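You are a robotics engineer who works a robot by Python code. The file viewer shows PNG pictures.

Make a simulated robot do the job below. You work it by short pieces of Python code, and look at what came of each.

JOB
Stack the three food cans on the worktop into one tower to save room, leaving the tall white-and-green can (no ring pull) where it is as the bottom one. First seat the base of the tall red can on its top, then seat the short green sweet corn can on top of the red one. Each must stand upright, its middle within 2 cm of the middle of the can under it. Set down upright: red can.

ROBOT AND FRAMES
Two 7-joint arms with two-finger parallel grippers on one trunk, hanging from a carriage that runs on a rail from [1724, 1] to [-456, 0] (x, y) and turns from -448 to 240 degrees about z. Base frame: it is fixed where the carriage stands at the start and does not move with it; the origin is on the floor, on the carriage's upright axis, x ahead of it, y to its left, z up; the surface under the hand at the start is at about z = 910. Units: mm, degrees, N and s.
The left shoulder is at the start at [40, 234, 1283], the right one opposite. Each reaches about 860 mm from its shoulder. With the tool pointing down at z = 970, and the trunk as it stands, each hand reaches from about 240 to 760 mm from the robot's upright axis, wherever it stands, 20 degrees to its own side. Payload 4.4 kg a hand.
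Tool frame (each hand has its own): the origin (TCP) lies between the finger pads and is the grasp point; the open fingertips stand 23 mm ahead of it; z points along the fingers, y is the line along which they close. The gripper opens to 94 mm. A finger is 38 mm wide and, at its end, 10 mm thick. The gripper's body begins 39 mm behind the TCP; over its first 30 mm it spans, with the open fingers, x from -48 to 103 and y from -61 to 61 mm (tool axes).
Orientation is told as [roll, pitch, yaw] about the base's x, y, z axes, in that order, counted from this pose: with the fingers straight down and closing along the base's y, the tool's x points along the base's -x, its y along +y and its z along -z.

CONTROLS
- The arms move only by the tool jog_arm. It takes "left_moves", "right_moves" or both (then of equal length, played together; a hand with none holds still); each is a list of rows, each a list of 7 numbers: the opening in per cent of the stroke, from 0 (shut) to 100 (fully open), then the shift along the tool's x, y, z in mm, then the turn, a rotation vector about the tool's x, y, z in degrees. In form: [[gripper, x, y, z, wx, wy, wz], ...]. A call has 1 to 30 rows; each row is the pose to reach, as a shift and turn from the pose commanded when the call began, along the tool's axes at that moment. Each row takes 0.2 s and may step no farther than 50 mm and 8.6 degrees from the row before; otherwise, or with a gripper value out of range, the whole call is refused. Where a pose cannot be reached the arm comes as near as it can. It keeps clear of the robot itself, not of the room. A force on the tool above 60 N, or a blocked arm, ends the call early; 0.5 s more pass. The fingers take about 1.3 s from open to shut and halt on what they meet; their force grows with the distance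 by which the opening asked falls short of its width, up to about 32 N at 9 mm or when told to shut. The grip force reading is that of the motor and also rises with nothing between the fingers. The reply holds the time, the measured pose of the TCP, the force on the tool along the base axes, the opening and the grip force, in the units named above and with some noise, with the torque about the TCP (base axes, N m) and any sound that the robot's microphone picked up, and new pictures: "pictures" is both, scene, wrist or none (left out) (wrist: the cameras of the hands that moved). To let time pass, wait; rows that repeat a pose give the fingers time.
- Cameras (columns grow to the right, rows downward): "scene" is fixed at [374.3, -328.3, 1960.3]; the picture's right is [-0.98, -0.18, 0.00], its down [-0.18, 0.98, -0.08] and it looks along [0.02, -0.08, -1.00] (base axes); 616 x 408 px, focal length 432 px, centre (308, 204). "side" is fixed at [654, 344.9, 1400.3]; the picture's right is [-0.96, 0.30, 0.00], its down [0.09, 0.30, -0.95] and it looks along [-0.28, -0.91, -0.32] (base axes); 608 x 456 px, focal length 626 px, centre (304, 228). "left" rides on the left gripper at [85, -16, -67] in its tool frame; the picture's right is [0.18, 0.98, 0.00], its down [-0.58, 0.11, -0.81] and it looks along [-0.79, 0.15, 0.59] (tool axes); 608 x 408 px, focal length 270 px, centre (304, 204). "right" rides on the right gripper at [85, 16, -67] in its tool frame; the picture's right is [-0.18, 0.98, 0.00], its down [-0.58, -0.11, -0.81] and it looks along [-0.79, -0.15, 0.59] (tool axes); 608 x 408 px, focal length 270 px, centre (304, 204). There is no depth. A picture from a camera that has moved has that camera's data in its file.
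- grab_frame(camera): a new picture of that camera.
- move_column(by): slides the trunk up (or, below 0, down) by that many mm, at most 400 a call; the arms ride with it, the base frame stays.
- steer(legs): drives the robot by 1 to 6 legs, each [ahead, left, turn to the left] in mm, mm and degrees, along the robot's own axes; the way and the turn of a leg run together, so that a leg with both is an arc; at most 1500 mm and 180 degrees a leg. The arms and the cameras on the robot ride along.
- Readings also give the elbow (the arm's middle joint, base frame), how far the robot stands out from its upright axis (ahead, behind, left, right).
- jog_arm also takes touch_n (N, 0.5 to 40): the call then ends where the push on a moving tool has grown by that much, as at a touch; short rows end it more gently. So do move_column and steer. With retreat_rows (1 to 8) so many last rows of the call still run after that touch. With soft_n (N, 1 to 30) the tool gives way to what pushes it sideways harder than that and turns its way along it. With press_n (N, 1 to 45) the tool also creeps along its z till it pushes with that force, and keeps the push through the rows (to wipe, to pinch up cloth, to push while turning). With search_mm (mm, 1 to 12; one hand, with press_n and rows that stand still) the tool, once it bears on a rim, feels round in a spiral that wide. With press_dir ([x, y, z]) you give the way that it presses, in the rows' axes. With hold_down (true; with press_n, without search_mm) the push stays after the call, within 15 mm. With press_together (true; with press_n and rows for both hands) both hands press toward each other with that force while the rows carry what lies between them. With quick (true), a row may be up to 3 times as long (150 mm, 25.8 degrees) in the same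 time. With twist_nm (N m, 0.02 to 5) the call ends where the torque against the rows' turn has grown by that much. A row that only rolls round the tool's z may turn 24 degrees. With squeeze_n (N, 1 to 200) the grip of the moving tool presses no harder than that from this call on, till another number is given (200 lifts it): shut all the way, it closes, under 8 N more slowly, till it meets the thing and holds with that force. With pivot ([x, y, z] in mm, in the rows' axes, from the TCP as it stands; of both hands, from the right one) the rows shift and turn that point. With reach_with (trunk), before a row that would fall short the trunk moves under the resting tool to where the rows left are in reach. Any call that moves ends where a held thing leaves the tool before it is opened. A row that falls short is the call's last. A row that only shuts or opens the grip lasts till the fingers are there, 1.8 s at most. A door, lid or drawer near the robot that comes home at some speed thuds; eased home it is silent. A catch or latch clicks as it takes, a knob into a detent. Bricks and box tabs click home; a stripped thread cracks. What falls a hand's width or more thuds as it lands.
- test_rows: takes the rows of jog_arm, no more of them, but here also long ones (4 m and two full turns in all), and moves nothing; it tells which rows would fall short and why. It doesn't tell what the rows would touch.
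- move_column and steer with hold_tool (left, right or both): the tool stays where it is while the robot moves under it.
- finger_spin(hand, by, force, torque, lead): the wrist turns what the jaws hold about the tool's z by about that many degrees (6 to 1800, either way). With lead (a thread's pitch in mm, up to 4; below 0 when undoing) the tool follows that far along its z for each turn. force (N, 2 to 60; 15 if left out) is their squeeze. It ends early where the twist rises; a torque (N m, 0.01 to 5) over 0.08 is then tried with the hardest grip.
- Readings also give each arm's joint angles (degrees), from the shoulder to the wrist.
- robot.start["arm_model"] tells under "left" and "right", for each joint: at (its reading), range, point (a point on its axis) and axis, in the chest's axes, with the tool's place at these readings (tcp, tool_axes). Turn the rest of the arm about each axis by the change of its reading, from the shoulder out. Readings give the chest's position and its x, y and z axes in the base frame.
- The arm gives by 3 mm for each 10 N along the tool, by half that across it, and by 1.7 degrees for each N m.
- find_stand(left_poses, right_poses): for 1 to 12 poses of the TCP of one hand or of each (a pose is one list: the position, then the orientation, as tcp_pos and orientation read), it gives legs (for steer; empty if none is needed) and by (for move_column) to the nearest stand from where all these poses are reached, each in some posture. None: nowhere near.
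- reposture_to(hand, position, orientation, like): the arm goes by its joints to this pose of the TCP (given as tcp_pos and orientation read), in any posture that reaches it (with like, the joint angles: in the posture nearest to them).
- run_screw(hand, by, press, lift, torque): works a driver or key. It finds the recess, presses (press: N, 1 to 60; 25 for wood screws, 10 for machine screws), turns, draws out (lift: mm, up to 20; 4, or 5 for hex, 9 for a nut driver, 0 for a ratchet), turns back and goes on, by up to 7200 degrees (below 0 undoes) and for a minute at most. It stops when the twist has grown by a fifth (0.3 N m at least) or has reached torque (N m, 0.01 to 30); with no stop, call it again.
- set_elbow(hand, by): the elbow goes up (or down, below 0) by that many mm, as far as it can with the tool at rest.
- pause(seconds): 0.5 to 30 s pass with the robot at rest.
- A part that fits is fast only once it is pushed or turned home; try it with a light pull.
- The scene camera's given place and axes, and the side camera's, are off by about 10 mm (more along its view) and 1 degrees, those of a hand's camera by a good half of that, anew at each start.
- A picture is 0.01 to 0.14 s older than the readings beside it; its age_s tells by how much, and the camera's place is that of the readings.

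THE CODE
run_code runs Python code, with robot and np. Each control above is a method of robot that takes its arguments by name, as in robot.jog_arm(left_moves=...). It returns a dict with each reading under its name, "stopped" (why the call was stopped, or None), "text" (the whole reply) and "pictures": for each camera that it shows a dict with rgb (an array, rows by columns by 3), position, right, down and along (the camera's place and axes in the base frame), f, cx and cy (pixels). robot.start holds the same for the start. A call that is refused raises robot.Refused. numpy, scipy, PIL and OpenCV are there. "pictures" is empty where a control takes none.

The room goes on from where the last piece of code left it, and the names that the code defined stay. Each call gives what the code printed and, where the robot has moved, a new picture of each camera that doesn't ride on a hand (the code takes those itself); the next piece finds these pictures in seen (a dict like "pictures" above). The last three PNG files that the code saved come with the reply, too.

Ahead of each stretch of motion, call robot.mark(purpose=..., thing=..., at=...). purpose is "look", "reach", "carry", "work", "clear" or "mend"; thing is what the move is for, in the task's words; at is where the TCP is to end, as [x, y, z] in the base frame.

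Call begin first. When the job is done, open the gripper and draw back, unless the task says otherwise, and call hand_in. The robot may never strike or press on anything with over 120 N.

Request:
begin()

```text
The code runs in /workdir/runs/start0.
clock: 0.0
left_tcp_pos: [444.2, -71.8, 1316.3]
left_orientation: [0.0, 0.1, 0.0]
left_force: [0.0, 0.7, 0.3]
left_wrist_torque: [0.01, 0.01, 0.0]
left_width: 94.0
left_gripper_force: 0.1
left_joint angles: [101.0, 4.1, -71.1, 89.3, -78.6, 109.5, -91.0]
left_elbow: [406.3, 232.3, 1362.5]
right_tcp_pos: [306.4, -419.4, 1310.7]
right_orientation: [0.0, 0.0, 0.1]
right_force: [0.6, -0.3, -0.2]
right_wrist_torque: [0.0, 0.0, 0.0]
right_width: 94.1
right_gripper_force: 0.1
right_joint angles: [10.1, 100.7, 19.3, 126.1, 116.8, -106.6, 40.9]
right_elbow: [57.1, -602.5, 1368.3]
trunk travel left (down, up): [-500.0, 270.0]
robot x, y, heading: [1.8, -0.3, 0.1]
stands out: [499.0, 94.0, 304.0, 678.0]
chest position: [0.1, 0.5, 1284.2]
chest axes: [[1.0, 0.0, 0.0], [0.0, 1.0, 0.0], [0.0, 0.0, 1.0]]
at 0 s; pictures: scene, side
```

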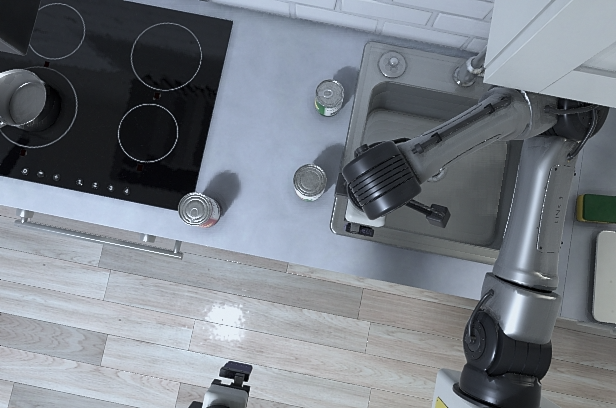

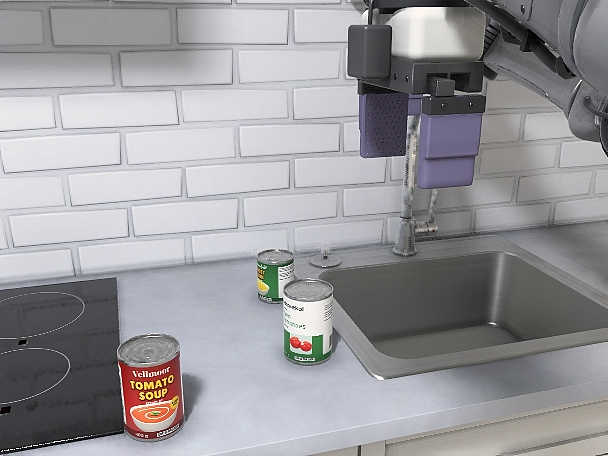

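```python
from PIL import Image
import numpy as np
print(robot.start.keys())
P=robot.start['pictures']
for k,v in P.items():
    print(k,{a:b for a,b in v.items() if a!='rgb'})
def crop(p,box,s,name):
    im=Image.fromarray(np.asarray(p['rgb']).astype(np.uint8)).crop(box)
    im=im.resize((im.width*s,im.height*s),Image.LANCZOS); im.save(name)
crop(P['scene'],(160,60,380,240),5,'sc.png')
crop(P['side'],(100,230,360,456),4,'si.png')
print(robot.start['arm_model'])
print(robot.start['text'])
```

```text
dict_keys(['stopped', 'text', 'clock', 'left_tcp_pos', 'left_orientation', 'left_force', 'left_wrist_torque', 'left_width', 'left_gripper_force', 'left_joint angles', 'left_elbow', 'right_tcp_pos', 'right_orientation', 'right_force', 'right_wrist_torque', 'right_width', 'right_gripper_force', 'right_joint angles', 'right_elbow', 'trunk travel left (down, up)', 'robot x, y, heading', 'stands out', 'chest position', 'chest axes', 'pictures', 'arm_model'])
scene {'position': array([ 374.3, -328.3, 1960.3]), 'right': array([-0.983 , -0.1834,  0.    ]), 'down': array([-0.1828,  0.9797, -0.0827]), 'along': array([ 0.0152, -0.0813, -0.9966]), 'f': 431.7, 'cx': 308.0, 'cy': 204.0, 'age_s': 0.023}
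right {'position': array([ 221.7, -404. , 1376. ]), 'right': array([ 0.1836,  0.983 , -0.0014]), 'down': array([ 0.5813, -0.1074,  0.8066]), 'along': array([ 0.7928, -0.1489, -0.5911]), 'f': 270.5, 'cx': 304.0, 'cy': 204.0, 'age_s': 0.046}
left {'position': array([ 358.5,  -89. , 1384.4]), 'right': array([-0.1836,  0.983 ,  0.0013]), 'down': array([0.5814, 0.1076, 0.8065]), 'along': array([ 0.7927,  0.1488, -0.5913]), 'f': 270.5, 'cx': 304.0, 'cy': 204.0, 'age_s': 0.042}
side {'position': array([ 654. ,  344.9, 1400.3]), 'right': array([-0.9553,  0.2958,  0.    ]), 'down': array([ 0.0933,  0.3014, -0.9489]), 'along': array([-0.2807, -0.9065, -0.3155]), 'f': 626.4, 'cx': 304.0, 'cy': 228.0, 'age_s': 0.034}
{'left': {'at': [100.96, 4.13, -71.07, 89.33, -78.63, 109.49, -90.99], 'range': [[-66.0, 170.0], [-23.0, 147.0], [-147.0, 147.0], [2.0, 144.0], [-164.0, 164.0], [-115.0, 115.0], [-172.0, 172.0]], 'point': [[40.0, 161.4, 0.0], [40.0, 234.4, 0.0], [150.0, 242.4, 21.3], [406.9, 231.8, 81.4], [439.2, 136.2, 121.9], [442.9, -72.4, 195.8], [442.9, -72.4, 140.8]], 'axis': [[0.0, -1.0, 0.0], [-0.1901, 0.0, 0.9818], [-0.9792, -0.072, -0.1896], [0.2027, -0.3236, -0.9242], [-0.0167, 0.9426, -0.3336], [0.9998, 0.0177, -0.0001], [0.0001, 0.0, 1.0]], 'slides': [False, False, False, False, False, False, False], 'tcp': [442.9, -72.4, 33.8], 'tool_axes': [[-1.0, -0.0004, 0.0001], [-0.0004, 1.0, 0.0], [-0.0001, 0.0, -1.0]]}, 'right': {'at': [10.14, 100.68, 19.26, 126.11, 116.85, -106.55, 40.91], 'range': [[-66.0, 170.0], [-23.0, 147.0], [-147.0, 147.0], [2.0, 144.0], [-164.0, 164.0], [-115.0, 115.0], [-172.0, 172.0]], 'point': [[40.0, -161.4, 0.0], [40.0, -234.3, 0.0], [36.3, -344.8, 20.5], [55.1, -600.4, 83.5], [145.7, -558.7, 126.7], [305.9, -419.6, 189.7], [305.9, -419.6, 134.7]], 'axis':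 [[0.0, -1.0, 0.0], [-0.9844, 0.0, -0.176], [-0.0326, -0.9827, 0.1825], [-0.4881, 0.175, 0.8551], [0.7239, 0.6285, 0.2846], [0.6555, -0.7552, 0.0005], [0.0001, -0.0006, -1.0]], 'slides': [False, False, False, False, False, False, False], 'tcp': [306.0, -419.7, 27.7], 'tool_axes': [[-1.0, -0.0007, -0.0001], [-0.0007, 1.0, -0.0006], [0.0001, -0.0006, -1.0]]}}
clock: 0.0
left_tcp_pos: [444.2, -71.8, 1316.3]
left_orientation: [0.0, 0.1, 0.0]
left_force: [0.0, 0.7, 0.3]
left_wrist_torque: [0.01, 0.01, 0.0]
left_width: 94.0
left_gripper_force: 0.1
left_joint angles: [101.0, 4.1, -71.1, 89.3, -78.6, 109.5, -91.0]
left_elbow: [406.3, 232.3, 1362.5]
right_tcp_pos: [306.4, -419.4, 1310.7]
right_orientation: [0.0, 0.0, 0.1]
right_force: [0.6, -0.3, -0.2]
right_wrist_torque: [0.0, 0.0, 0.0]
right_width: 94.1
right_gripper_force: 0.1
right_joint angles: [10.1, 100.7, 19.3, 126.1, 116.8, -106.6, 40.9]
right_elbow: [57.1, -602.5, 1368.3]
trunk travel left (down, up): [-500.0, 270.0]
robot x, y, heading: [1.8, -0.3, 0.1]
stands out: [499.0, 94.0, 304.0, 678.0]
chest position: [0.1, 0.5, 1284.2]
chest axes: [[1.0, 0.0, 0.0], [0.0, 1.0, 0.0], [0.0, 0.0, 1.0]]
at 0 s; pictures: sc.png, si.png
```

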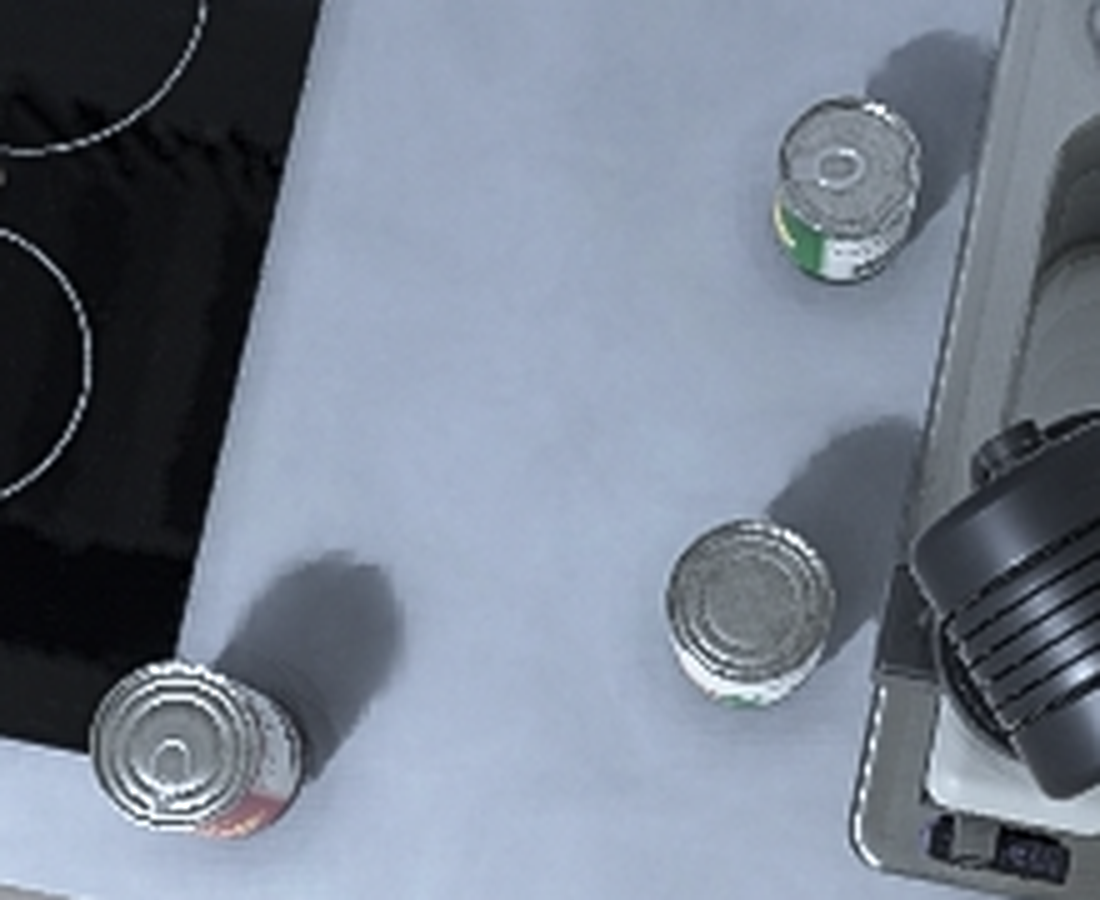

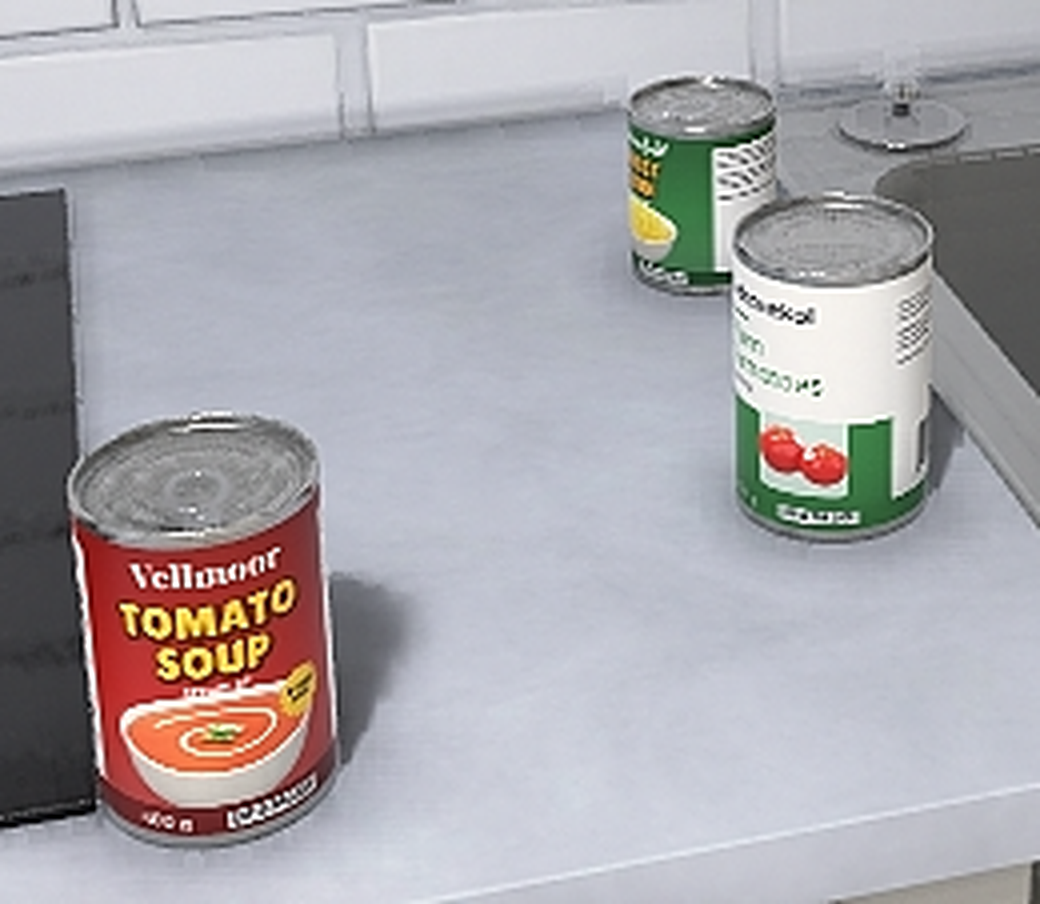

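```python
def ray(p,u,v):
    d=np.array(p['along'])+np.array(p['right'])*(u-p['cx'])/p['f']+np.array(p['down'])*(v-p['cy'])/p['f']
    return np.array(p['position'],float),d/np.linalg.norm(d)
def atz(p,u,v,z):
    o,d=ray(p,u,v); return o+d*(z-o[2])/d[2]
def proj(p,X):
    d=np.array(X,float)-np.array(p['position']); a=d@np.array(p['along'])
    return np.stack([p['cx']+p['f']*(d@np.array(p['right']))/a,p['cy']+p['f']*(d@np.array(p['down']))/a],-1)
def tri(rs):
    A=np.zeros((3,3));b=np.zeros(3)
    for o,d in rs:
        M=np.eye(3)-np.outer(d,d);A+=M;b+=M@o
    X=np.linalg.solve(A,b)
    return X,[np.linalg.norm(np.cross(X-o,d)) for o,d in rs]
sc={'red':(160+174/5,60+745/5),'white':(160+750/5,60+600/5),'corn':(160+850/5,60+166/5)}
si={'red':(100+195/4,230+478/4),'white':(100+833/4,230+238/4),'corn':(100+702/4,230+104/4)}
for k in sc:
    X,e=tri([ray(P['scene'],*sc[k]),ray(P['side'],*si[k])]);print(k,X.round(1),np.round(e,1))
for k,(u,v) in {'red':(100+217/4,230+785/4),'white':(100+828/4,230+497/4),'corn':(100+703/4,230+264/4)}.items():
    print(k,atz(P['side'],u,v,910).round(1))
for k in ['left','right']:
    crop(P[k],(0,0,608,408),2,k+'.png')
crop(P['scene'],(0,0,616,408),2,'scene.png')
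```

```text
red [ 631.8 -349.3 1022.9] [2.9 2.9]
white [ 396.3 -458.  1024.7] [2.5 2.5]
corn [ 389.9 -666.4 1000.1] [4. 4.]
red [ 635.9 -357.2  910. ]
white [ 396.2 -472.   910. ]
corn [ 387.5 -694.4  910. ]
at 0 s; pictures: left.png, right.png, scene.png
```

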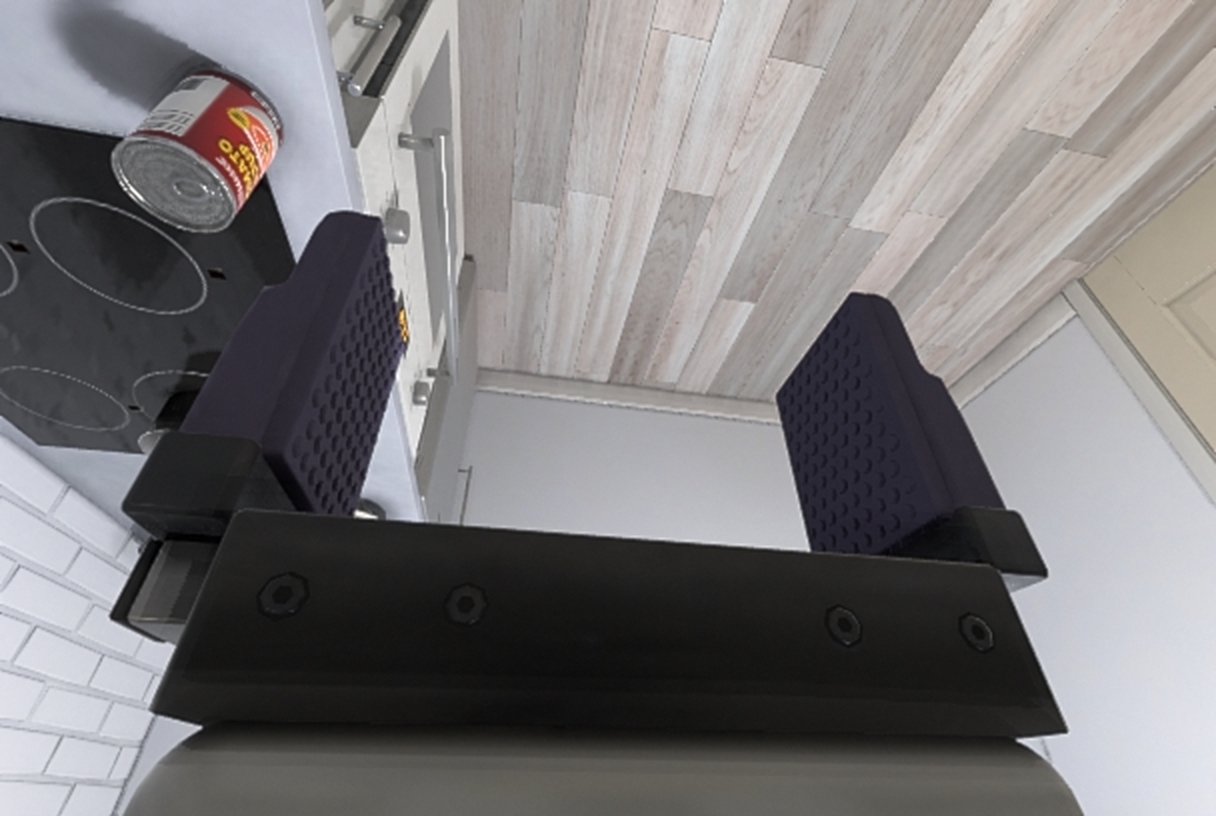

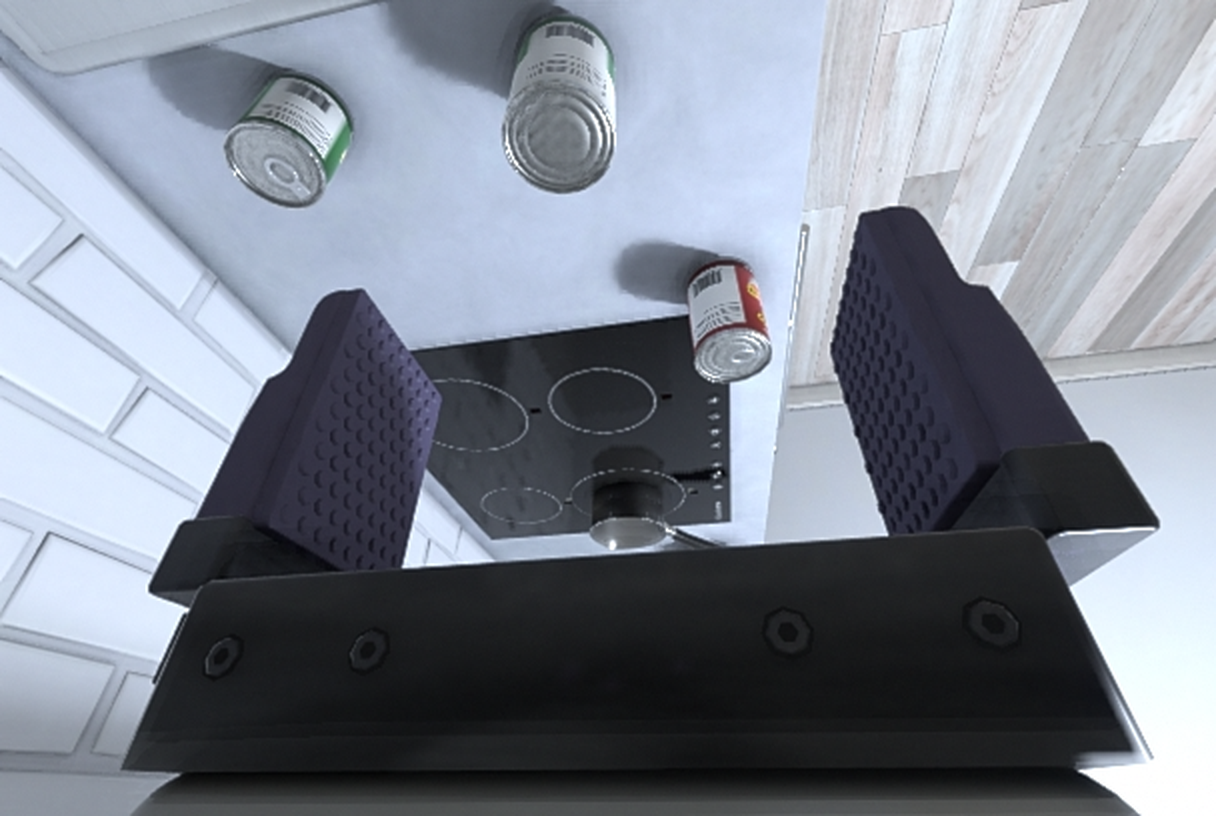

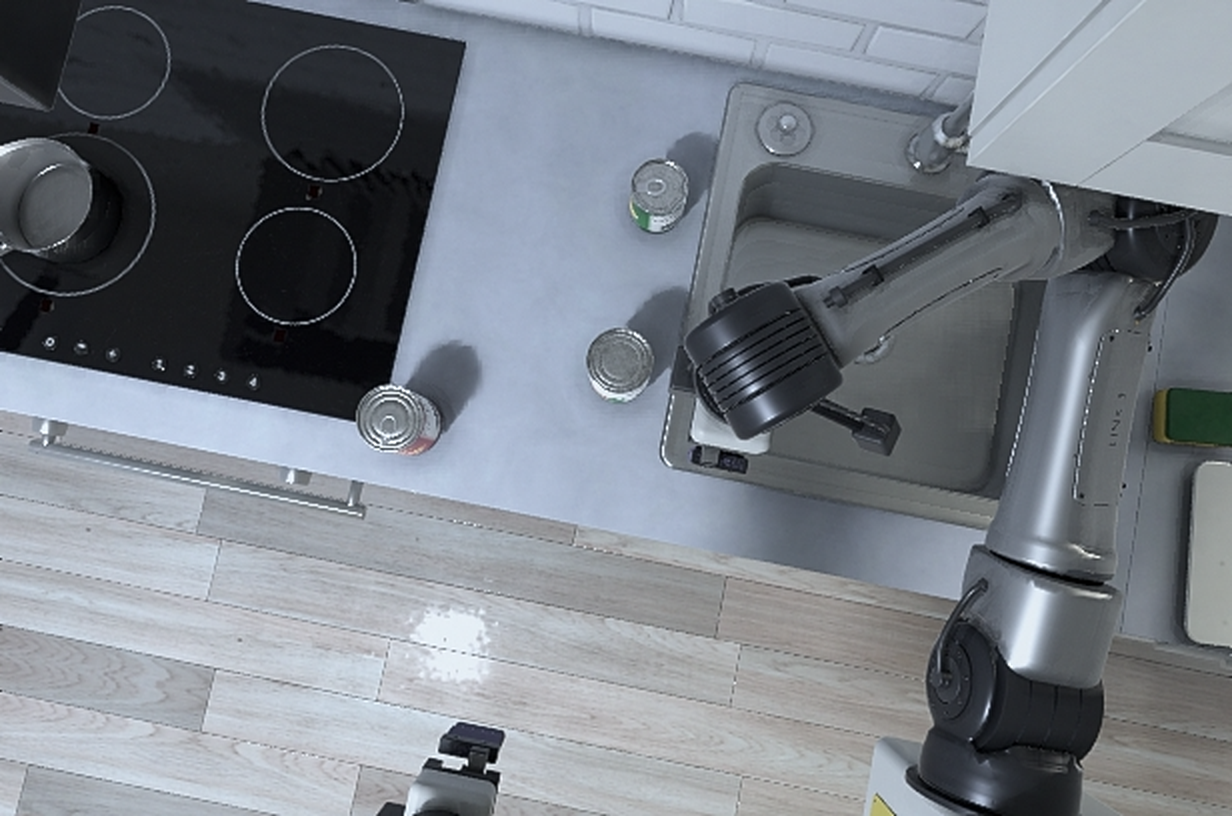

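```python
rt={'red':(733/2,354/2),'white':(559/2,135/2),'corn':(276/2,162/2)}
lf={'red':(175/2,183/2)}
for k in sc:
    rs=[ray(P['scene'],*sc[k]),ray(P['side'],*si[k]),ray(P['right'],*rt[k])]
    if k in lf: rs.append(ray(P['left'],*lf[k]))
    X,e=tri(rs);print(k,X.round(1),np.round(e,1))
    for z in (995,1020): print('   right at',z,atz(P['right'],*rt[k],z).round(1))
print('tap base',tri([ray(P['scene'],464,76),ray(P['side'],404,251)]))
print('plug',tri([ray(P['scene'],392,64),ray(P['side'],325,260)]))
print('wall',atz(P['scene'],300,19,910),atz(P['side'],200,262,910))
for z in (1400,1450,1500,1550): print('cab corner',atz(P['scene'],484,83,z).round(), 'hood',atz(P['scene'],26,55,z+100).round())
crop(P['side'],(330,0,608,280),4,'si.png')
crop(P['scene'],(400,0,616,200),5,'sc.png')
```

```text
red [ 631.7 -353.9 1021.3] [5.5 2.7 3.2 2. ]
   right at 995 [ 662.4 -353.6  995. ]
   right at 1020 [ 633.5 -356.9 1020. ]
white [ 394.6 -463.9 1021.4] [6.3 2.4 5.5]
   right at 995 [ 406.  -474.1  995. ]
   right at 1020 [ 393.9 -469.5 1020. ]
corn [ 387.5 -673.3  998.5] [7.4 4.6 7.3]
   right at 995 [ 387.2 -684.   995. ]
   right at 1020 [ 376.4 -665.6 1020. ]
tap base (array([  73.8601445 , -793.85353355,  929.66299266]), [np.float64(2.813066737303377), np.float64(2.8130667373034592)])
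plug (array([ 253.40882942, -791.15905591,  930.43026671]), [np.float64(3.361422514847876), np.float64(3.361422514847873)])
wall [ 496.41740051 -872.20190741  910.        ] [ 497.65487884 -909.89304682  910.        ]
cab corner [ 182. -576. 1400.] hood [ 717. -471. 1500.]
cab corner [ 199. -554. 1450.] hood [ 680. -455. 1550.]
cab corner [ 216. -532. 1500.] hood [ 642. -440. 1600.]
cab corner [ 233. -510. 1550.] hood [ 605. -424. 1650.]
at 0 s; pictures: si.png, sc.png
```

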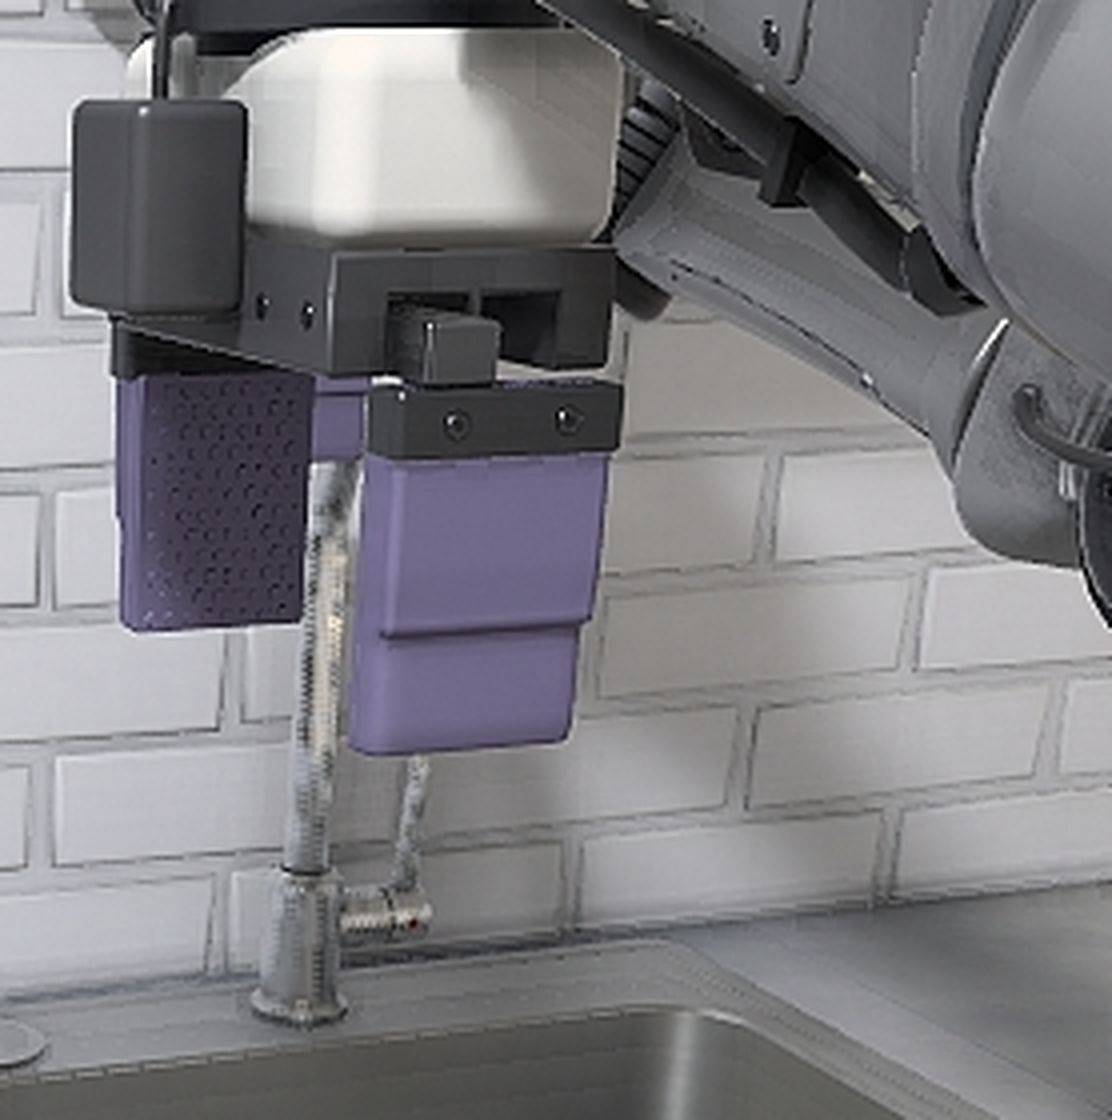

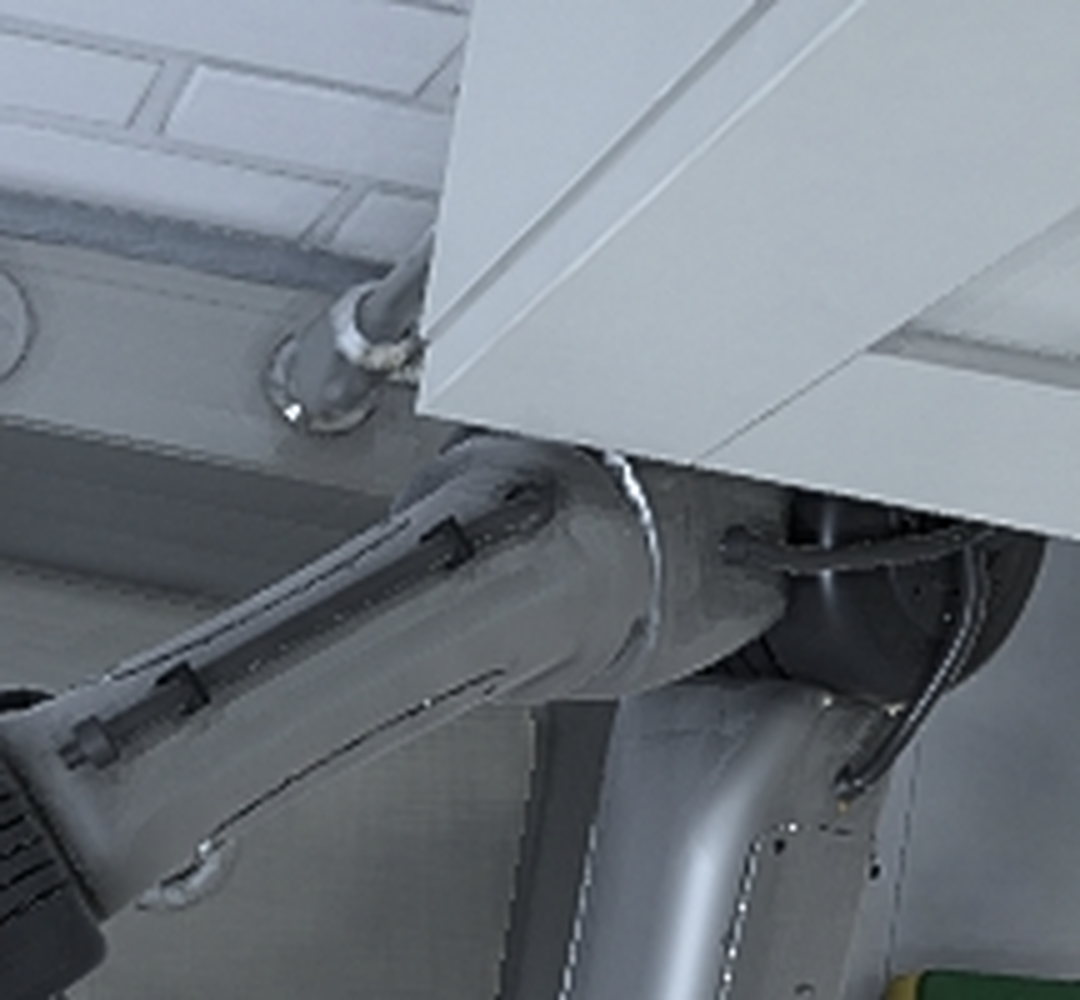

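```python
def avg(cam,n=6):
    fr=[robot.grab_frame(camera=cam) for _ in range(n)]
    ps=[f['pictures'][cam] for f in fr]
    q=dict(ps[0])
    q['rgb']=np.mean([np.asarray(p['rgb'],float) for p in ps],0)
    for k in ('position','right','down','along'):
        q[k]=np.mean([p[k] for p in ps],0)
    q['sd']=np.std([p['position'] for p in ps],0)
    return q,fr[-1]
A0={}
for c in ('right','scene','side','left'):
    A0[c],f=avg(c,8)
    print(c,A0[c]['position'].round(2),A0[c]['sd'].round(2),A0[c]['along'].round(4),A0[c]['right'].round(4))
print(f['text'])
cur=np.array([306.4,-419.4,1310.7])
def torow(g,p,c): 
    d=np.array(p,float)-c
    return [g,-d[0],d[1],-d[2],0,0,0]
wp=[(632,-354,1075),(632,-354,998),(632,-354,1135),(395,-464,1135),(395,-464,1110),(395,-464,1180),(388,-675,1150),(388,-675,975),(388,-660,1220),(395,-464,1220),(395,-464,1290)]
r=robot.test_rows(right_moves=[torow(100,p,cur) for p in wp])
print(r)
```

```text
right [ 221.7 -404.  1376. ] [0. 0. 0.] [ 0.7928 -0.1489 -0.5911] [ 0.1836  0.983  -0.0014]
scene [ 374.3 -328.3 1960.3] [0. 0. 0.] [ 0.0152 -0.0813 -0.9966] [-0.983  -0.1834  0.    ]
side [ 654.   344.9 1400.3] [0. 0. 0.] [-0.2807 -0.9065 -0.3155] [-0.9553  0.2958  0.    ]
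left [ 358.5  -89.  1384.4] [0. 0. 0.] [ 0.7927  0.1488 -0.5913] [-0.1836  0.983   0.0013]
taken
{'stopped': None, 'text': 'right hand would fall short: row 2, 3 (row 2: joint 1, 2 at its end (1 is at the shoulder); short by 78.0 mm and 0.0 degrees; another posture of the arm reaches the last pose; with reach_with the robot looks for a place from which the rows are in reach)', 'right hand would fall short': 'row 2, 3 (row 2: joint 1, 2 at its end (1 is at the shoulder); short by 78.0 mm and 0.0 degrees; another posture of the arm reaches the last pose; with reach_with the robot looks for a place from which the rows are in reach)', 'pictures': {}}
at 0 s; pictures: scene, side
```

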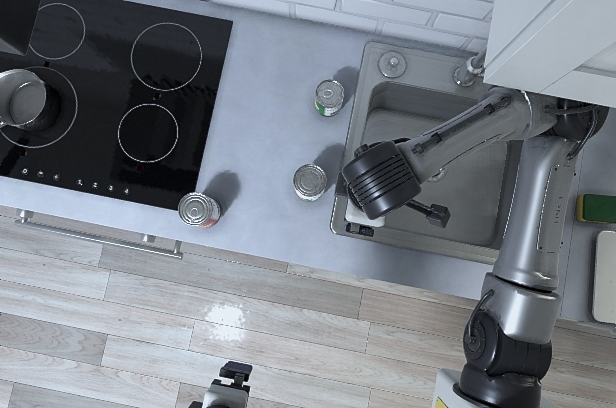

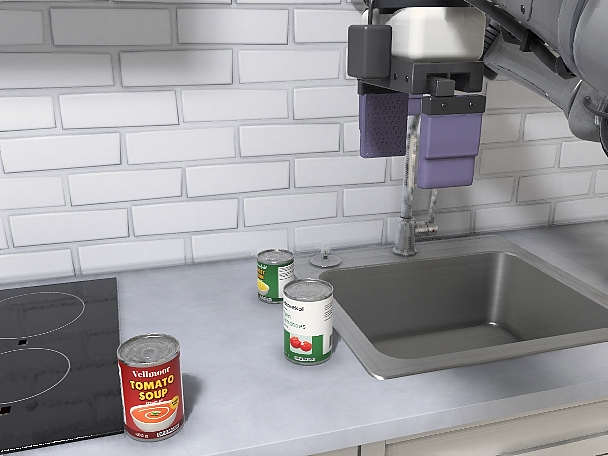

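```python
from scipy.spatial.transform import Rotation as Rot
from scipy.optimize import least_squares
M=robot.start['arm_model']
def fk(q,h='right'):
    m=M[h];R=np.eye(3);t=np.zeros(3);pts=[]
    for i in range(7):
        p=np.array(m['point'][i]);a=np.array(m['axis'][i]);a=a/np.linalg.norm(a)
        pts.append(R@p+t)
        Ri=Rot.from_rotvec(a*np.radians(q[i]-m['at'][i])).as_matrix()
        t=R@(p-Ri@p)+t;R=R@Ri
    return R@np.array(m['tcp'])+t,R@np.array(m['tool_axes']).T,np.array(pts)
R0=np.diag([-1.,1,-1])
rng=np.array(M['right']['range'])
def family(p,ch=np.array([0,0,1284.]),yaw=0):
    Rt=Rot.from_euler('z',yaw,degrees=True).as_matrix()@R0
    out=[]
    for q1 in range(-65,171,15):
        best=None
        for q0 in ([100,19,126,117,-106,41],[130,-20,80,100,-80,0],[40,60,80,80,-80,60],[80,40,100,90,-90,40]):
            def res(x):
                a,R,_=fk([q1,*x]);return np.r_[a+ch-p,200*Rot.from_matrix(R@Rt.T).as_rotvec()]
            s=least_squares(res,q0,bounds=(rng[1:,0],rng[1:,1]),max_nfev=40)
            if s.cost<1:
                q=np.r_[q1,s.x];out.append((q.round(),(fk(q)[2][3]+ch).round()));break
    return out
import time;t=time.time()
for nm,p in [('red',(632,-354,998)),('redhi',(632,-354,1135)),('white',(395,-464,1110)),('corn',(388,-675,975)),('top',(395,-464,1200))]:
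    print(nm)
    for q,e in family(np.array(p,float)): print('  ',q,e)
print(time.time()-t)
```

```text
red
   [  55.   34.  -42.   68.   53. -101.   18.] [ 316. -428. 1119.]
   [ 70.  42. -74.  68.  76. -86.  25.] [ 324. -461. 1189.]
   [  85.   42. -103.   68.   93.  -74.   26.] [ 337. -462. 1251.]
   [ 100.   36. -135.   68.  115.  -59.   22.] [ 357. -434. 1317.]
redhi
   [-65. 143.  44.  72. 120. -70.  21.] [ 333. -442. 1396.]
   [  70.   39.  -50.   72.   65. -110.   23.] [ 336. -450. 1198.]
   [ 85.  44. -79.  72.  84. -96.  27.] [ 329. -473. 1265.]
   [ 100.   44. -106.   72.  100.  -84.   27.] [ 328. -472. 1326.]
   [ 115.   37. -136.   72.  120.  -70.   21.] [ 333. -442. 1396.]
white
   [-65.  95.  61. 117.  90. -86.  31.] [ 101. -605. 1296.]
   [-50.  96.  45. 117.  91. -84.  31.] [ 102. -604. 1307.]
   [-35.  99.  28. 117.  93. -80.  31.] [ 104. -602. 1327.]
   [  25.   79.  -20.  117.   83. -100.   30.] [ 102. -600. 1221.]
   [ 40.  83. -38. 117.  86. -94.  31.] [ 100. -604. 1251.]
   [ 55.  85. -55. 117.  87. -92.  31.] [ 100. -605. 1264.]
   [ 70.  85. -71. 117.  88. -90.  31.] [ 100. -605. 1273.]
   [ 85.  86. -87. 117.  89. -89.  31.] [ 100. -605. 1280.]
   [ 100.   85. -103.  117.   90.  -87.   31.] [ 100. -605. 1288.]
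   [ 115.   85. -119.  117.   90.  -86.   31.] [ 101. -605. 1296.]
   [ 130.   84. -135.  117.   91.  -84.   31.] [ 102. -604. 1307.]
corn
   [-65.  97.  36.  79.  99. -62.  -8.] [ 106. -604. 1287.]
   [-50. 102.  13.  79. 107. -55. -10.] [ 124. -599. 1315.]
   [ 10.  81. -23.  79.  84. -76.  -8.] [  80. -603. 1221.]
   [ 25.  84. -43.  79.  88. -72.  -7.] [  86. -605. 1240.]
   [ 40.  85. -60.  79.  90. -70.  -7.] [  89. -605. 1250.]
   [ 55.  86. -77.  79.  92. -68.  -7.] [  92. -606. 1257.]
   [ 70.  86. -93.  79.  93. -67.  -7.] [  94. -606. 1262.]
   [  85.   86. -110.   79.   95.  -66.   -7.] [  97. -605. 1268.]
   [ 100.   85. -126.   79.   96.  -64.   -8.] [ 100. -605. 1276.]
   [ 115.   83. -144.   79.   99.  -62.   -8.] [ 106. -604. 1287.]
top
   [-65.  96.  76. 115.  97. -99.  31.] [ 105. -604. 1306.]
   [-50.  96.  60. 115.  98. -97.  31.] [ 103. -603. 1316.]
   [-35.  98.  43. 115.  99. -95.  31.] [ 100. -602. 1331.]
   [-20. 102.  25. 115. 102. -90.  30.] [  97. -598. 1358.]
   [  40.   76.  -18.  115.   89. -115.   32.] [ 129. -595. 1225.]
   [  55.   81.  -38.  115.   93. -108.   32.] [ 116. -602. 1261.]
   [  70.   83.  -55.  115.   94. -105.   32.] [ 112. -603. 1277.]
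   [  85.   84.  -71.  115.   95. -103.   32.] [ 109. -604. 1288.]
   [ 100.   84.  -87.  115.   96. -101.   31.] [ 107. -604. 1297.]
   [ 115.   84. -104.  115.   97.  -99.   31.] [ 105. -604. 1306.]
   [ 130.   84. -120.  115.   98.  -97.   31.] [ 103. -603. 1316.]
   [ 145.   82. -137.  115.   99.  -95.   31.] [ 100. -602. 1331.]
13.138553380966187
at 0 s; pictures: none, as the robot has not moved
```

```python
def jac(q):
    p,R,_=fk(q);J=np.zeros((6,7))
    for i in range(7):
        d=np.array(q,float);d[i]+=1e-3;p2,R2,_=fk(d)
        J[:3,i]=(p2-p)/1e-3;J[3:,i]=300*Rot.from_matrix(R2@R.T).as_rotvec()/1e-3
    return p,R,J
def track(q,p1,ch,n=None,Rt=R0):
    q=np.array(q,float);p0=fk(q)[0]+ch;p1=np.array(p1,float);E=[]
    n=n or int(np.linalg.norm(p1-p0)/10)+2
    for s in np.linspace(0,1,n)[1:]:
        tg=p0+(p1-p0)*s
        for it in range(4):
            p,R,J=jac(q);e=np.r_[tg-ch-p,300*Rot.from_matrix(Rt@R.T).as_rotvec()]
            free=np.ones(7,bool)
            for k in range(3):
                Jf=J*free;dq=Jf.T@np.linalg.solve(Jf@Jf.T+0.02*np.eye(6),e)
                bad=((q+dq<rng[:,0])|(q+dq>rng[:,1]))&free
                if not bad.any():break
                free&=~bad
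            q=np.clip(q+dq,rng[:,0],rng[:,1])
        E.append(fk(q)[2][3]+ch)
    return q,np.array(E),np.linalg.norm(fk(q)[0]+ch-p1)
q0=np.array(M['right']['at'])
seq=[(632,-354,1075),(632,-354,998),(632,-354,1135),(395,-464,1135),(395,-464,1110),(395,-464,1180),(388,-675,1150),(388,-675,975),(388,-660,1220),(395,-464,1220),(395,-464,1290)]
for d in (0,120,200,260):
    print('drive',d);q=q0.copy();ch=np.array([d,0,1284.])
    for p in seq:
        q,E,er=track(q,p,ch);print('  ',p,q.round(),E[-1].round(),round(er,1))
    c=cur+[d,0,0]
    print(robot.test_rows(right_moves=[torow(100,p,c) for p in seq])['text'])
for z in (1200,1150,1100,1075,1050,1025):
    print(z,robot.test_rows(right_moves=[torow(100,(632,-354,z),cur)])['text'])
```

```text
drive 0
   (632, -354, 1075) [-66. 146.  34.  74. 125. -59.  20.] [ 342. -430. 1391.] 8.0
   (632, -354, 998) [-66. 146.  26.  81. 126. -45.  21.] [ 341. -433. 1388.] 43.7
   (632, -354, 1135) [-61. 147.  34.  72. 129. -65.  18.] [ 336. -424. 1417.] 0.0
   (395, -464, 1135) [-17. 114.   2. 117. 105. -66.  27.] [ 115. -575. 1423.] 0.0
   (395, -464, 1110) [-21. 114.   2. 117. 102. -63.  28.] [ 123. -577. 1415.] 0.0
   (395, -464, 1180) [-11. 116.   2. 116. 110. -71.  25.] [ 102. -571. 1439.] 0.0
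   (388, -675, 1150) [ -3. 105. -11.  84. 107. -78.  -9.] [  76. -598. 1372.] 0.0
   (388, -675, 975) [-49. 103.  11.  79. 109. -54. -10.] [ 127. -598. 1319.] 0.0
   (388, -660, 1220) [  1. 109.  -8.  85. 109. -85.  -7.] [  69. -590. 1400.] 0.0
   (395, -464, 1220) [ -7. 117.   4. 114. 113. -76.  24.] [  92. -567. 1450.] 0.0
   (395, -464, 1290) [ -3. 121.   7. 110. 120. -83.  21.] [  82. -554. 1476.] 0.0
right hand would fall short: row 2, 3 (row 2: joint 1, 2 at its end (1 is at the shoulder); short by 78.0 mm and 0.0 degrees; another posture of the arm reaches the last pose; with reach_with the robot looks for a place from which the rows are in reach)
drive 120
   (632, -354, 1075) [-56. 133.  31. 102. 109. -55.  37.] [ 396. -496. 1413.] 0.0
   (632, -354, 998) [-65. 136.  30.  99. 105. -47.  39.] [ 424. -485. 1376.] 0.0
   (632, -354, 1135) [-49. 132.  32. 103. 113. -62.  35.] [ 376. -501. 1438.] 0.0
   (395, -464, 1135) [ -28.   68.   45.  135.   86. -114.   31.] [ 123. -589. 1166.] 0.0
   (395, -464, 1110) [ -30.   66.   42.  135.   82. -112.   29.] [ 114. -585. 1156.] 0.0
   (395, -464, 1180) [ -31.   73.   53.  134.   94. -115.   33.] [ 132. -600. 1203.] 0.0
   (388, -675, 1150) [ -44.   69.   66.  101.   78. -112.  -10.] [  93. -593. 1196.] 0.0
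   (388, -675, 975) [-44.  64.  42.  96.  71. -87. -12.] [  76. -580. 1162.] 0.0
   (388, -660, 1220) [ -64.   74.   88.  102.   87. -114.   -5.] [  94. -603. 1250.] 0.0
   (395, -464, 1220) [ -63.   79.   86.  132.  102. -110.   34.] [ 126. -608. 1264.] 0.0
   (395, -464, 1290) [ -60.   84.   93.  128.  110. -115.   37.] [ 151. -610. 1281.] 14.6
every row is in reach
drive 200
   (632, -354, 1075) [-47. 125.  25. 119.  99. -56.  47.] [ 425. -533. 1416.] 0.0
   (632, -354, 998) [-59. 128.  25. 116.  92. -47.  52.] [ 461. -521. 1383.] 0.0
   (632, -354, 1135) [-39. 124.  27. 119. 106. -63.  44.] [ 400. -538. 1437.] 0.0
   (395, -464, 1135) [ -50.   58.   68.  144.   89. -114.   26.] [ 116. -568. 1164.] 2.9
   (395, -464, 1110) [ -51.   56.   64.  144.   84. -111.   24.] [ 106. -562. 1157.] 2.9
   (395, -464, 1180) [ -56.   63.   81.  143.   99. -115.   30.] [ 125. -582. 1201.] 0.0
   (388, -675, 1150) [ -61.   59.   82.  108.   81. -111.  -14.] [  99. -572. 1200.] 0.0
   (388, -675, 975) [-58.  55.  55. 103.  71. -87. -16.] [  85. -556. 1166.] 0.0
   (388, -660, 1220) [ -66.   62.   93.  109.   87. -114.  -10.] [ 104. -580. 1224.] 13.1
   (395, -464, 1220) [ -66.   67.   96.  141.  107. -115.   31.] [ 130. -591. 1238.] 0.0
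   (395, -464, 1290) [ -66.   71.  105.  138.  115. -115.   36.] [ 154. -599. 1254.] 27.6
every row is in reach
drive 260
   (632, -354, 1075) [-41. 117.  21. 130.  92. -59.  54.] [ 442. -561. 1403.] 0.0
   (632, -354, 998) [-55. 121.  21. 126.  81. -49.  60.] [ 483. -550. 1375.] 0.0
   (632, -354, 1135) [-31. 116.  22. 130. 100. -67.  50.] [ 415. -565. 1420.] 0.0
   (395, -464, 1135) [ -59.   49.   80.  143.   92. -115.   15.] [ 113. -537. 1163.] 26.3
   (395, -464, 1110) [ -57.   46.   74.  143.   86. -113.   13.] [ 106. -527. 1150.] 26.3
   (395, -464, 1180) [ -66.   53.   93.  143.  102. -115.   20.] [ 118. -553. 1205.] 21.7
   (388, -675, 1150) [ -66.   51.   88.  111.   82. -111.  -19.] [ 110. -547. 1198.] 0.0
   (388, -675, 975) [-61.  46.  61. 106.  69. -89. -22.] [  99. -524. 1154.] 0.0
   (388, -660, 1220) [ -66.   53.   96.  113.   86. -115.  -15.] [ 116. -552. 1206.] 21.5
   (395, -464, 1220) [ -66.   56.   99.  143.  108. -115.   23.] [ 130. -562. 1214.] 22.3
   (395, -464, 1290) [ -66.   61.  110.  143.  118. -115.   31.] [ 155. -577. 1231.] 38.6
right hand would fall short: row 4, 5, 6, 7, 9, 10, 11 (row 4: joint 4, 6 at its end (1 is at the shoulder); short by 141.0 mm and 0.0 degrees; another posture of the arm reaches the last pose; with reach_with the robot looks for a place from which the rows are in reach)
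1200 every row is in reach
1150 every row is in reach
1100 every row is in reach
1075 every row is in reach
1050 right hand would fall short: row 1 (row 1: joint 1, 2 at its end (1 is at the shoulder); short by 15.0 mm and 0.0 degrees; another posture of the arm reaches the last pose; with reach_with the robot looks for a place from which the rows are in reach)
1025 right hand would fall short: row 1 (row 1: joint 1, 2 at its end (1 is at the shoulder); short by 29.0 mm and 0.0 degrees; another posture of the arm reaches the last pose; with reach_with the robot looks for a place from which the rows are in reach)
at 0 s; pictures: scene, side
```

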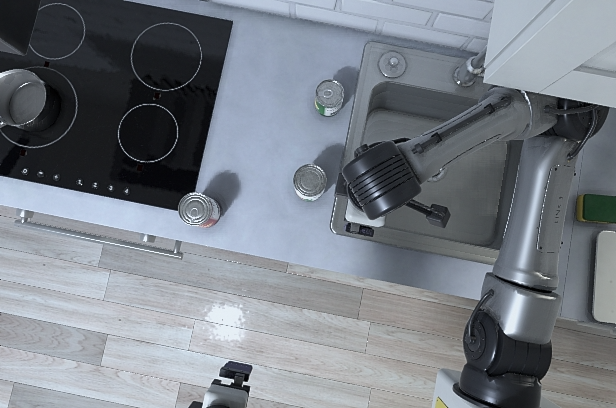

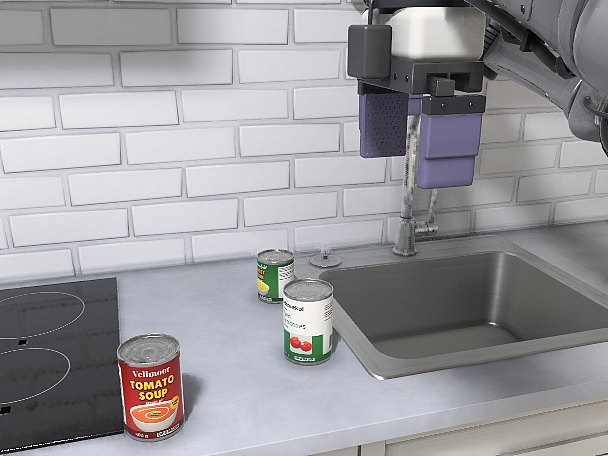

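```python
th=np.linspace(0,np.pi,20)
TAP=np.vstack([np.c_[np.full(10,74),np.full(10,-795),np.linspace(910,1190,10)],
  np.c_[np.full(20,74),-700-95*np.cos(th),1190+95*np.sin(th)],np.c_[np.full(5,74),np.full(5,-605),np.linspace(1120,1190,5)]])
def clear(q,ch):
    p=fk(q)[2]+ch
    S=[(p[1]+(p[3]-p[1])*s,48) for s in np.linspace(0,1,8)]+[(p[3],62)]+[(p[4]+(p[5]-p[4])*s,45) for s in np.linspace(0,1,7)]+[(p[5],62)]
    t=min(np.linalg.norm(TAP-c,axis=1).min()-r-13 for c,r in S)
    cb=min(np.linalg.norm(np.maximum([c[0]-205,c[1]+545,1465-c[2]],0))-r for c,r in S)
    return t,cb
def track2(q,p1,ch,Rt=R0):
    p0=fk(q)[0]+ch;p1=np.array(p1,float);n=int(np.linalg.norm(p1-p0)/25)+1;C=[]
    for s in np.linspace(0,1,n+1)[1:]:
        q,E,er=track(q,p0+(p1-p0)*s,ch,Rt=Rt);C.append(clear(q,ch))
    return q,E[-1],er,np.min(C,0)
print('start',clear(q0,np.array([0,0,1284.])))
for dz in (100,140,180,220):
    print('down',dz);q=q0.copy();ch=np.array([0,0,1284.])
    q,E,er,C=track2(q,(632,-354,1075+dz),ch);print('   first',q.round(),E.round(),C.round())
    ch[2]-=dz
    for p in seq[1:]:
        q,E,er,C=track2(q,p,ch);print('  ',p,q.round(),E.round(),round(er,1),C.round())
    print(robot.test_rows(right_moves=[torow(100,p,cur-[0,0,dz]) for p in seq])['text'])
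```

```text
start (np.float64(35.5655171212409), np.float64(-0.18511841908865279))
down 100
   first [-59. 145.  39.  71. 126. -71.  19.] [ 327. -431. 1426.] [ 61. -62.]
   (632, -354, 998) [-65. 147.  35.  72. 126. -62.  19.] [ 343. -426. 1296.] 0.0 [235. 162.]
   (632, -354, 1135) [-54. 147.  38.  69. 130. -76.  17.] [ 317. -422. 1354.] 0.0 [238. 138.]
   (395, -464, 1135) [ -9. 109.  14. 114. 109. -86.  27.] [  91. -585. 1309.] 0.0 [-2. 37.]
   (395, -464, 1110) [-11. 108.  13. 115. 107. -84.  28.] [  94. -588. 1299.] 0.0 [-10.  99.]
   (395, -464, 1180) [ -7. 112.  17. 111. 114. -90.  25.] [  89. -577. 1330.] 0.0 [-3. 73.]
   (388, -675, 1150) [ -2. 102.   8.  80. 101. -98.  -8.] [  73. -600. 1263.] 0.0 [-47.  87.]
   (388, -675, 975) [  7.  90. -15.  84.  91. -82.  -6.] [  71. -609. 1181.] 0.0 [-70. 153.]
   (388, -660, 1220) [  -3.  109.   12.   78.  107. -101.   -8.] [  78. -587. 1308.] 0.0 [-69.  74.]
   (395, -464, 1220) [ -6. 116.  18. 107. 118. -93.  23.] [  86. -567. 1352.] 0.0 [-7. 49.]
   (395, -464, 1290) [ -5. 121.  22. 100. 124. -99.  20.] [  86. -548. 1386.] 0.0 [52.  2.]
every row is in reach
down 140
   first [-56. 146.  39.  70. 128. -75.  18.] [ 320. -427. 1443.] [ 65. -62.]
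   (632, -354, 998) [-62. 146.  38.  72. 125. -67.  19.] [ 334. -431. 1271.] 0.0 [230. 175.]
   (632, -354, 1135) [-53. 147.  41.  66. 129. -82.  16.] [ 313. -421. 1322.] 0.0 [230. 156.]
   (395, -464, 1135) [-12. 108.  24. 111. 111. -94.  27.] [  94. -587. 1263.] 0.0 [-30.  75.]
   (395, -464, 1110) [-13. 106.  22. 113. 108. -92.  28.] [  94. -590. 1251.] 0.0 [-38. 146.]
   (395, -464, 1180) [-10. 111.  26. 107. 115. -97.  26.] [  94. -578. 1286.] 0.0 [-30. 104.]
   (388, -675, 1150) [  -8.  102.   20.   77.   99. -104.   -8.] [  81. -598. 1228.] 0.0 [-62. 113.]
   (388, -675, 975) [-10.  87.  12.  84.  87. -92.  -6.] [  68. -609. 1127.] 0.0 [-71. 170.]
   (388, -660, 1220) [  -9.  109.   23.   73.  105. -108.   -9.] [  89. -584. 1273.] 0.0 [-72.  91.]
   (395, -464, 1220) [  -9.  115.   28.  103.  118. -101.   24.] [  94. -568. 1308.] 0.0 [-28.  74.]
   (395, -464, 1290) [  -9.  121.   32.   94.  124. -106.   20.] [  97. -547. 1345.] 0.0 [23. 26.]
every row is in reach
down 180
   first [-53. 147.  39.  67. 129. -79.  16.] [ 315. -422. 1459.] [ 67. -62.]
   (632, -354, 998) [-59. 146.  38.  71. 127. -71.  18.] [ 327. -429. 1250.] 0.0 [227. 192.]
   (632, -354, 1135) [-52. 147.  46.  62. 127. -89.  16.] [ 312. -419. 1286.] 0.0 [227. 181.]
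   (395, -464, 1135) [ -16.  108.   35.  108.  112. -101.   28.] [ 101. -586. 1222.] 0.0 [-39. 114.]
   (395, -464, 1110) [-17. 106.  34. 110. 110. -99.  28.] [ 100. -590. 1209.] 0.0 [-44. 171.]
   (395, -464, 1180) [ -15.  111.   37.  103.  116. -105.   26.] [ 103. -576. 1246.] 0.0 [-39. 127.]
   (388, -675, 1150) [ -15.  104.   32.   74.   98. -110.   -9.] [  92. -594. 1198.] 0.0 [-57. 133.]
   (388, -675, 975) [-20.  89.  26.  84.  89. -96.  -6.] [  70. -609. 1103.] 0.0 [-71. 182.]
   (388, -660, 1220) [ -15.  111.   35.   68.  103. -114.  -10.] [ 104. -578. 1243.] 0.0 [-72. 107.]
   (395, -464, 1220) [ -14.  115.   39.   98.  119. -108.   25.] [ 106. -566. 1268.] 0.0 [-33.  98.]
   (395, -464, 1290) [ -13.  122.   42.   88.  123. -113.   21.] [ 112. -542. 1307.] 0.0 [ 6. 49.]
every row is in reach
down 220
   first [-53. 146.  45.  64. 126. -86.  17.] [ 312. -423. 1461.] [ 70. -61.]
   (632, -354, 998) [-58. 144.  44.  69. 124. -77.  19.] [ 320. -435. 1214.] 0.0 [220. 219.]
   (632, -354, 1135) [-54. 147.  56.  56. 121. -97.  16.] [ 316. -417. 1243.] 0.0 [221. 212.]
   (395, -464, 1135) [ -25.  107.   51.  104.  112. -109.   29.] [ 115. -584. 1179.] 0.0 [-29. 163.]
   (395, -464, 1110) [ -26.  105.   50.  106.  111. -107.   29.] [ 112. -589. 1166.] 0.0 [-33. 201.]
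   (395, -464, 1180) [ -23.  111.   53.   98.  115. -113.   27.] [ 120. -574. 1203.] 0.0 [-29. 149.]
   (388, -675, 1150) [ -18.  107.   39.   69.   99. -114.  -11.] [ 103. -587. 1178.] 0.0 [-46. 153.]
   (388, -675, 975) [ -22.   91.   33.   83.   90. -101.   -6.] [  74. -608. 1077.] 0.0 [-63. 189.]
   (388, -660, 1220) [ -14.  117.   31.   61.  108. -115.  -14.] [ 112. -560. 1237.] 0.0 [-62. 109.]
   (395, -464, 1220) [ -11.  120.   36.   93.  123. -109.   21.] [ 103. -548. 1261.] 0.0 [-20. 101.]
   (395, -464, 1290) [ -11.  128.   39.   81.  126. -115.   16.] [ 112. -519. 1298.] 0.0 [17. 56.]
every row is in reach
at 0 s; pictures: scene, side
```

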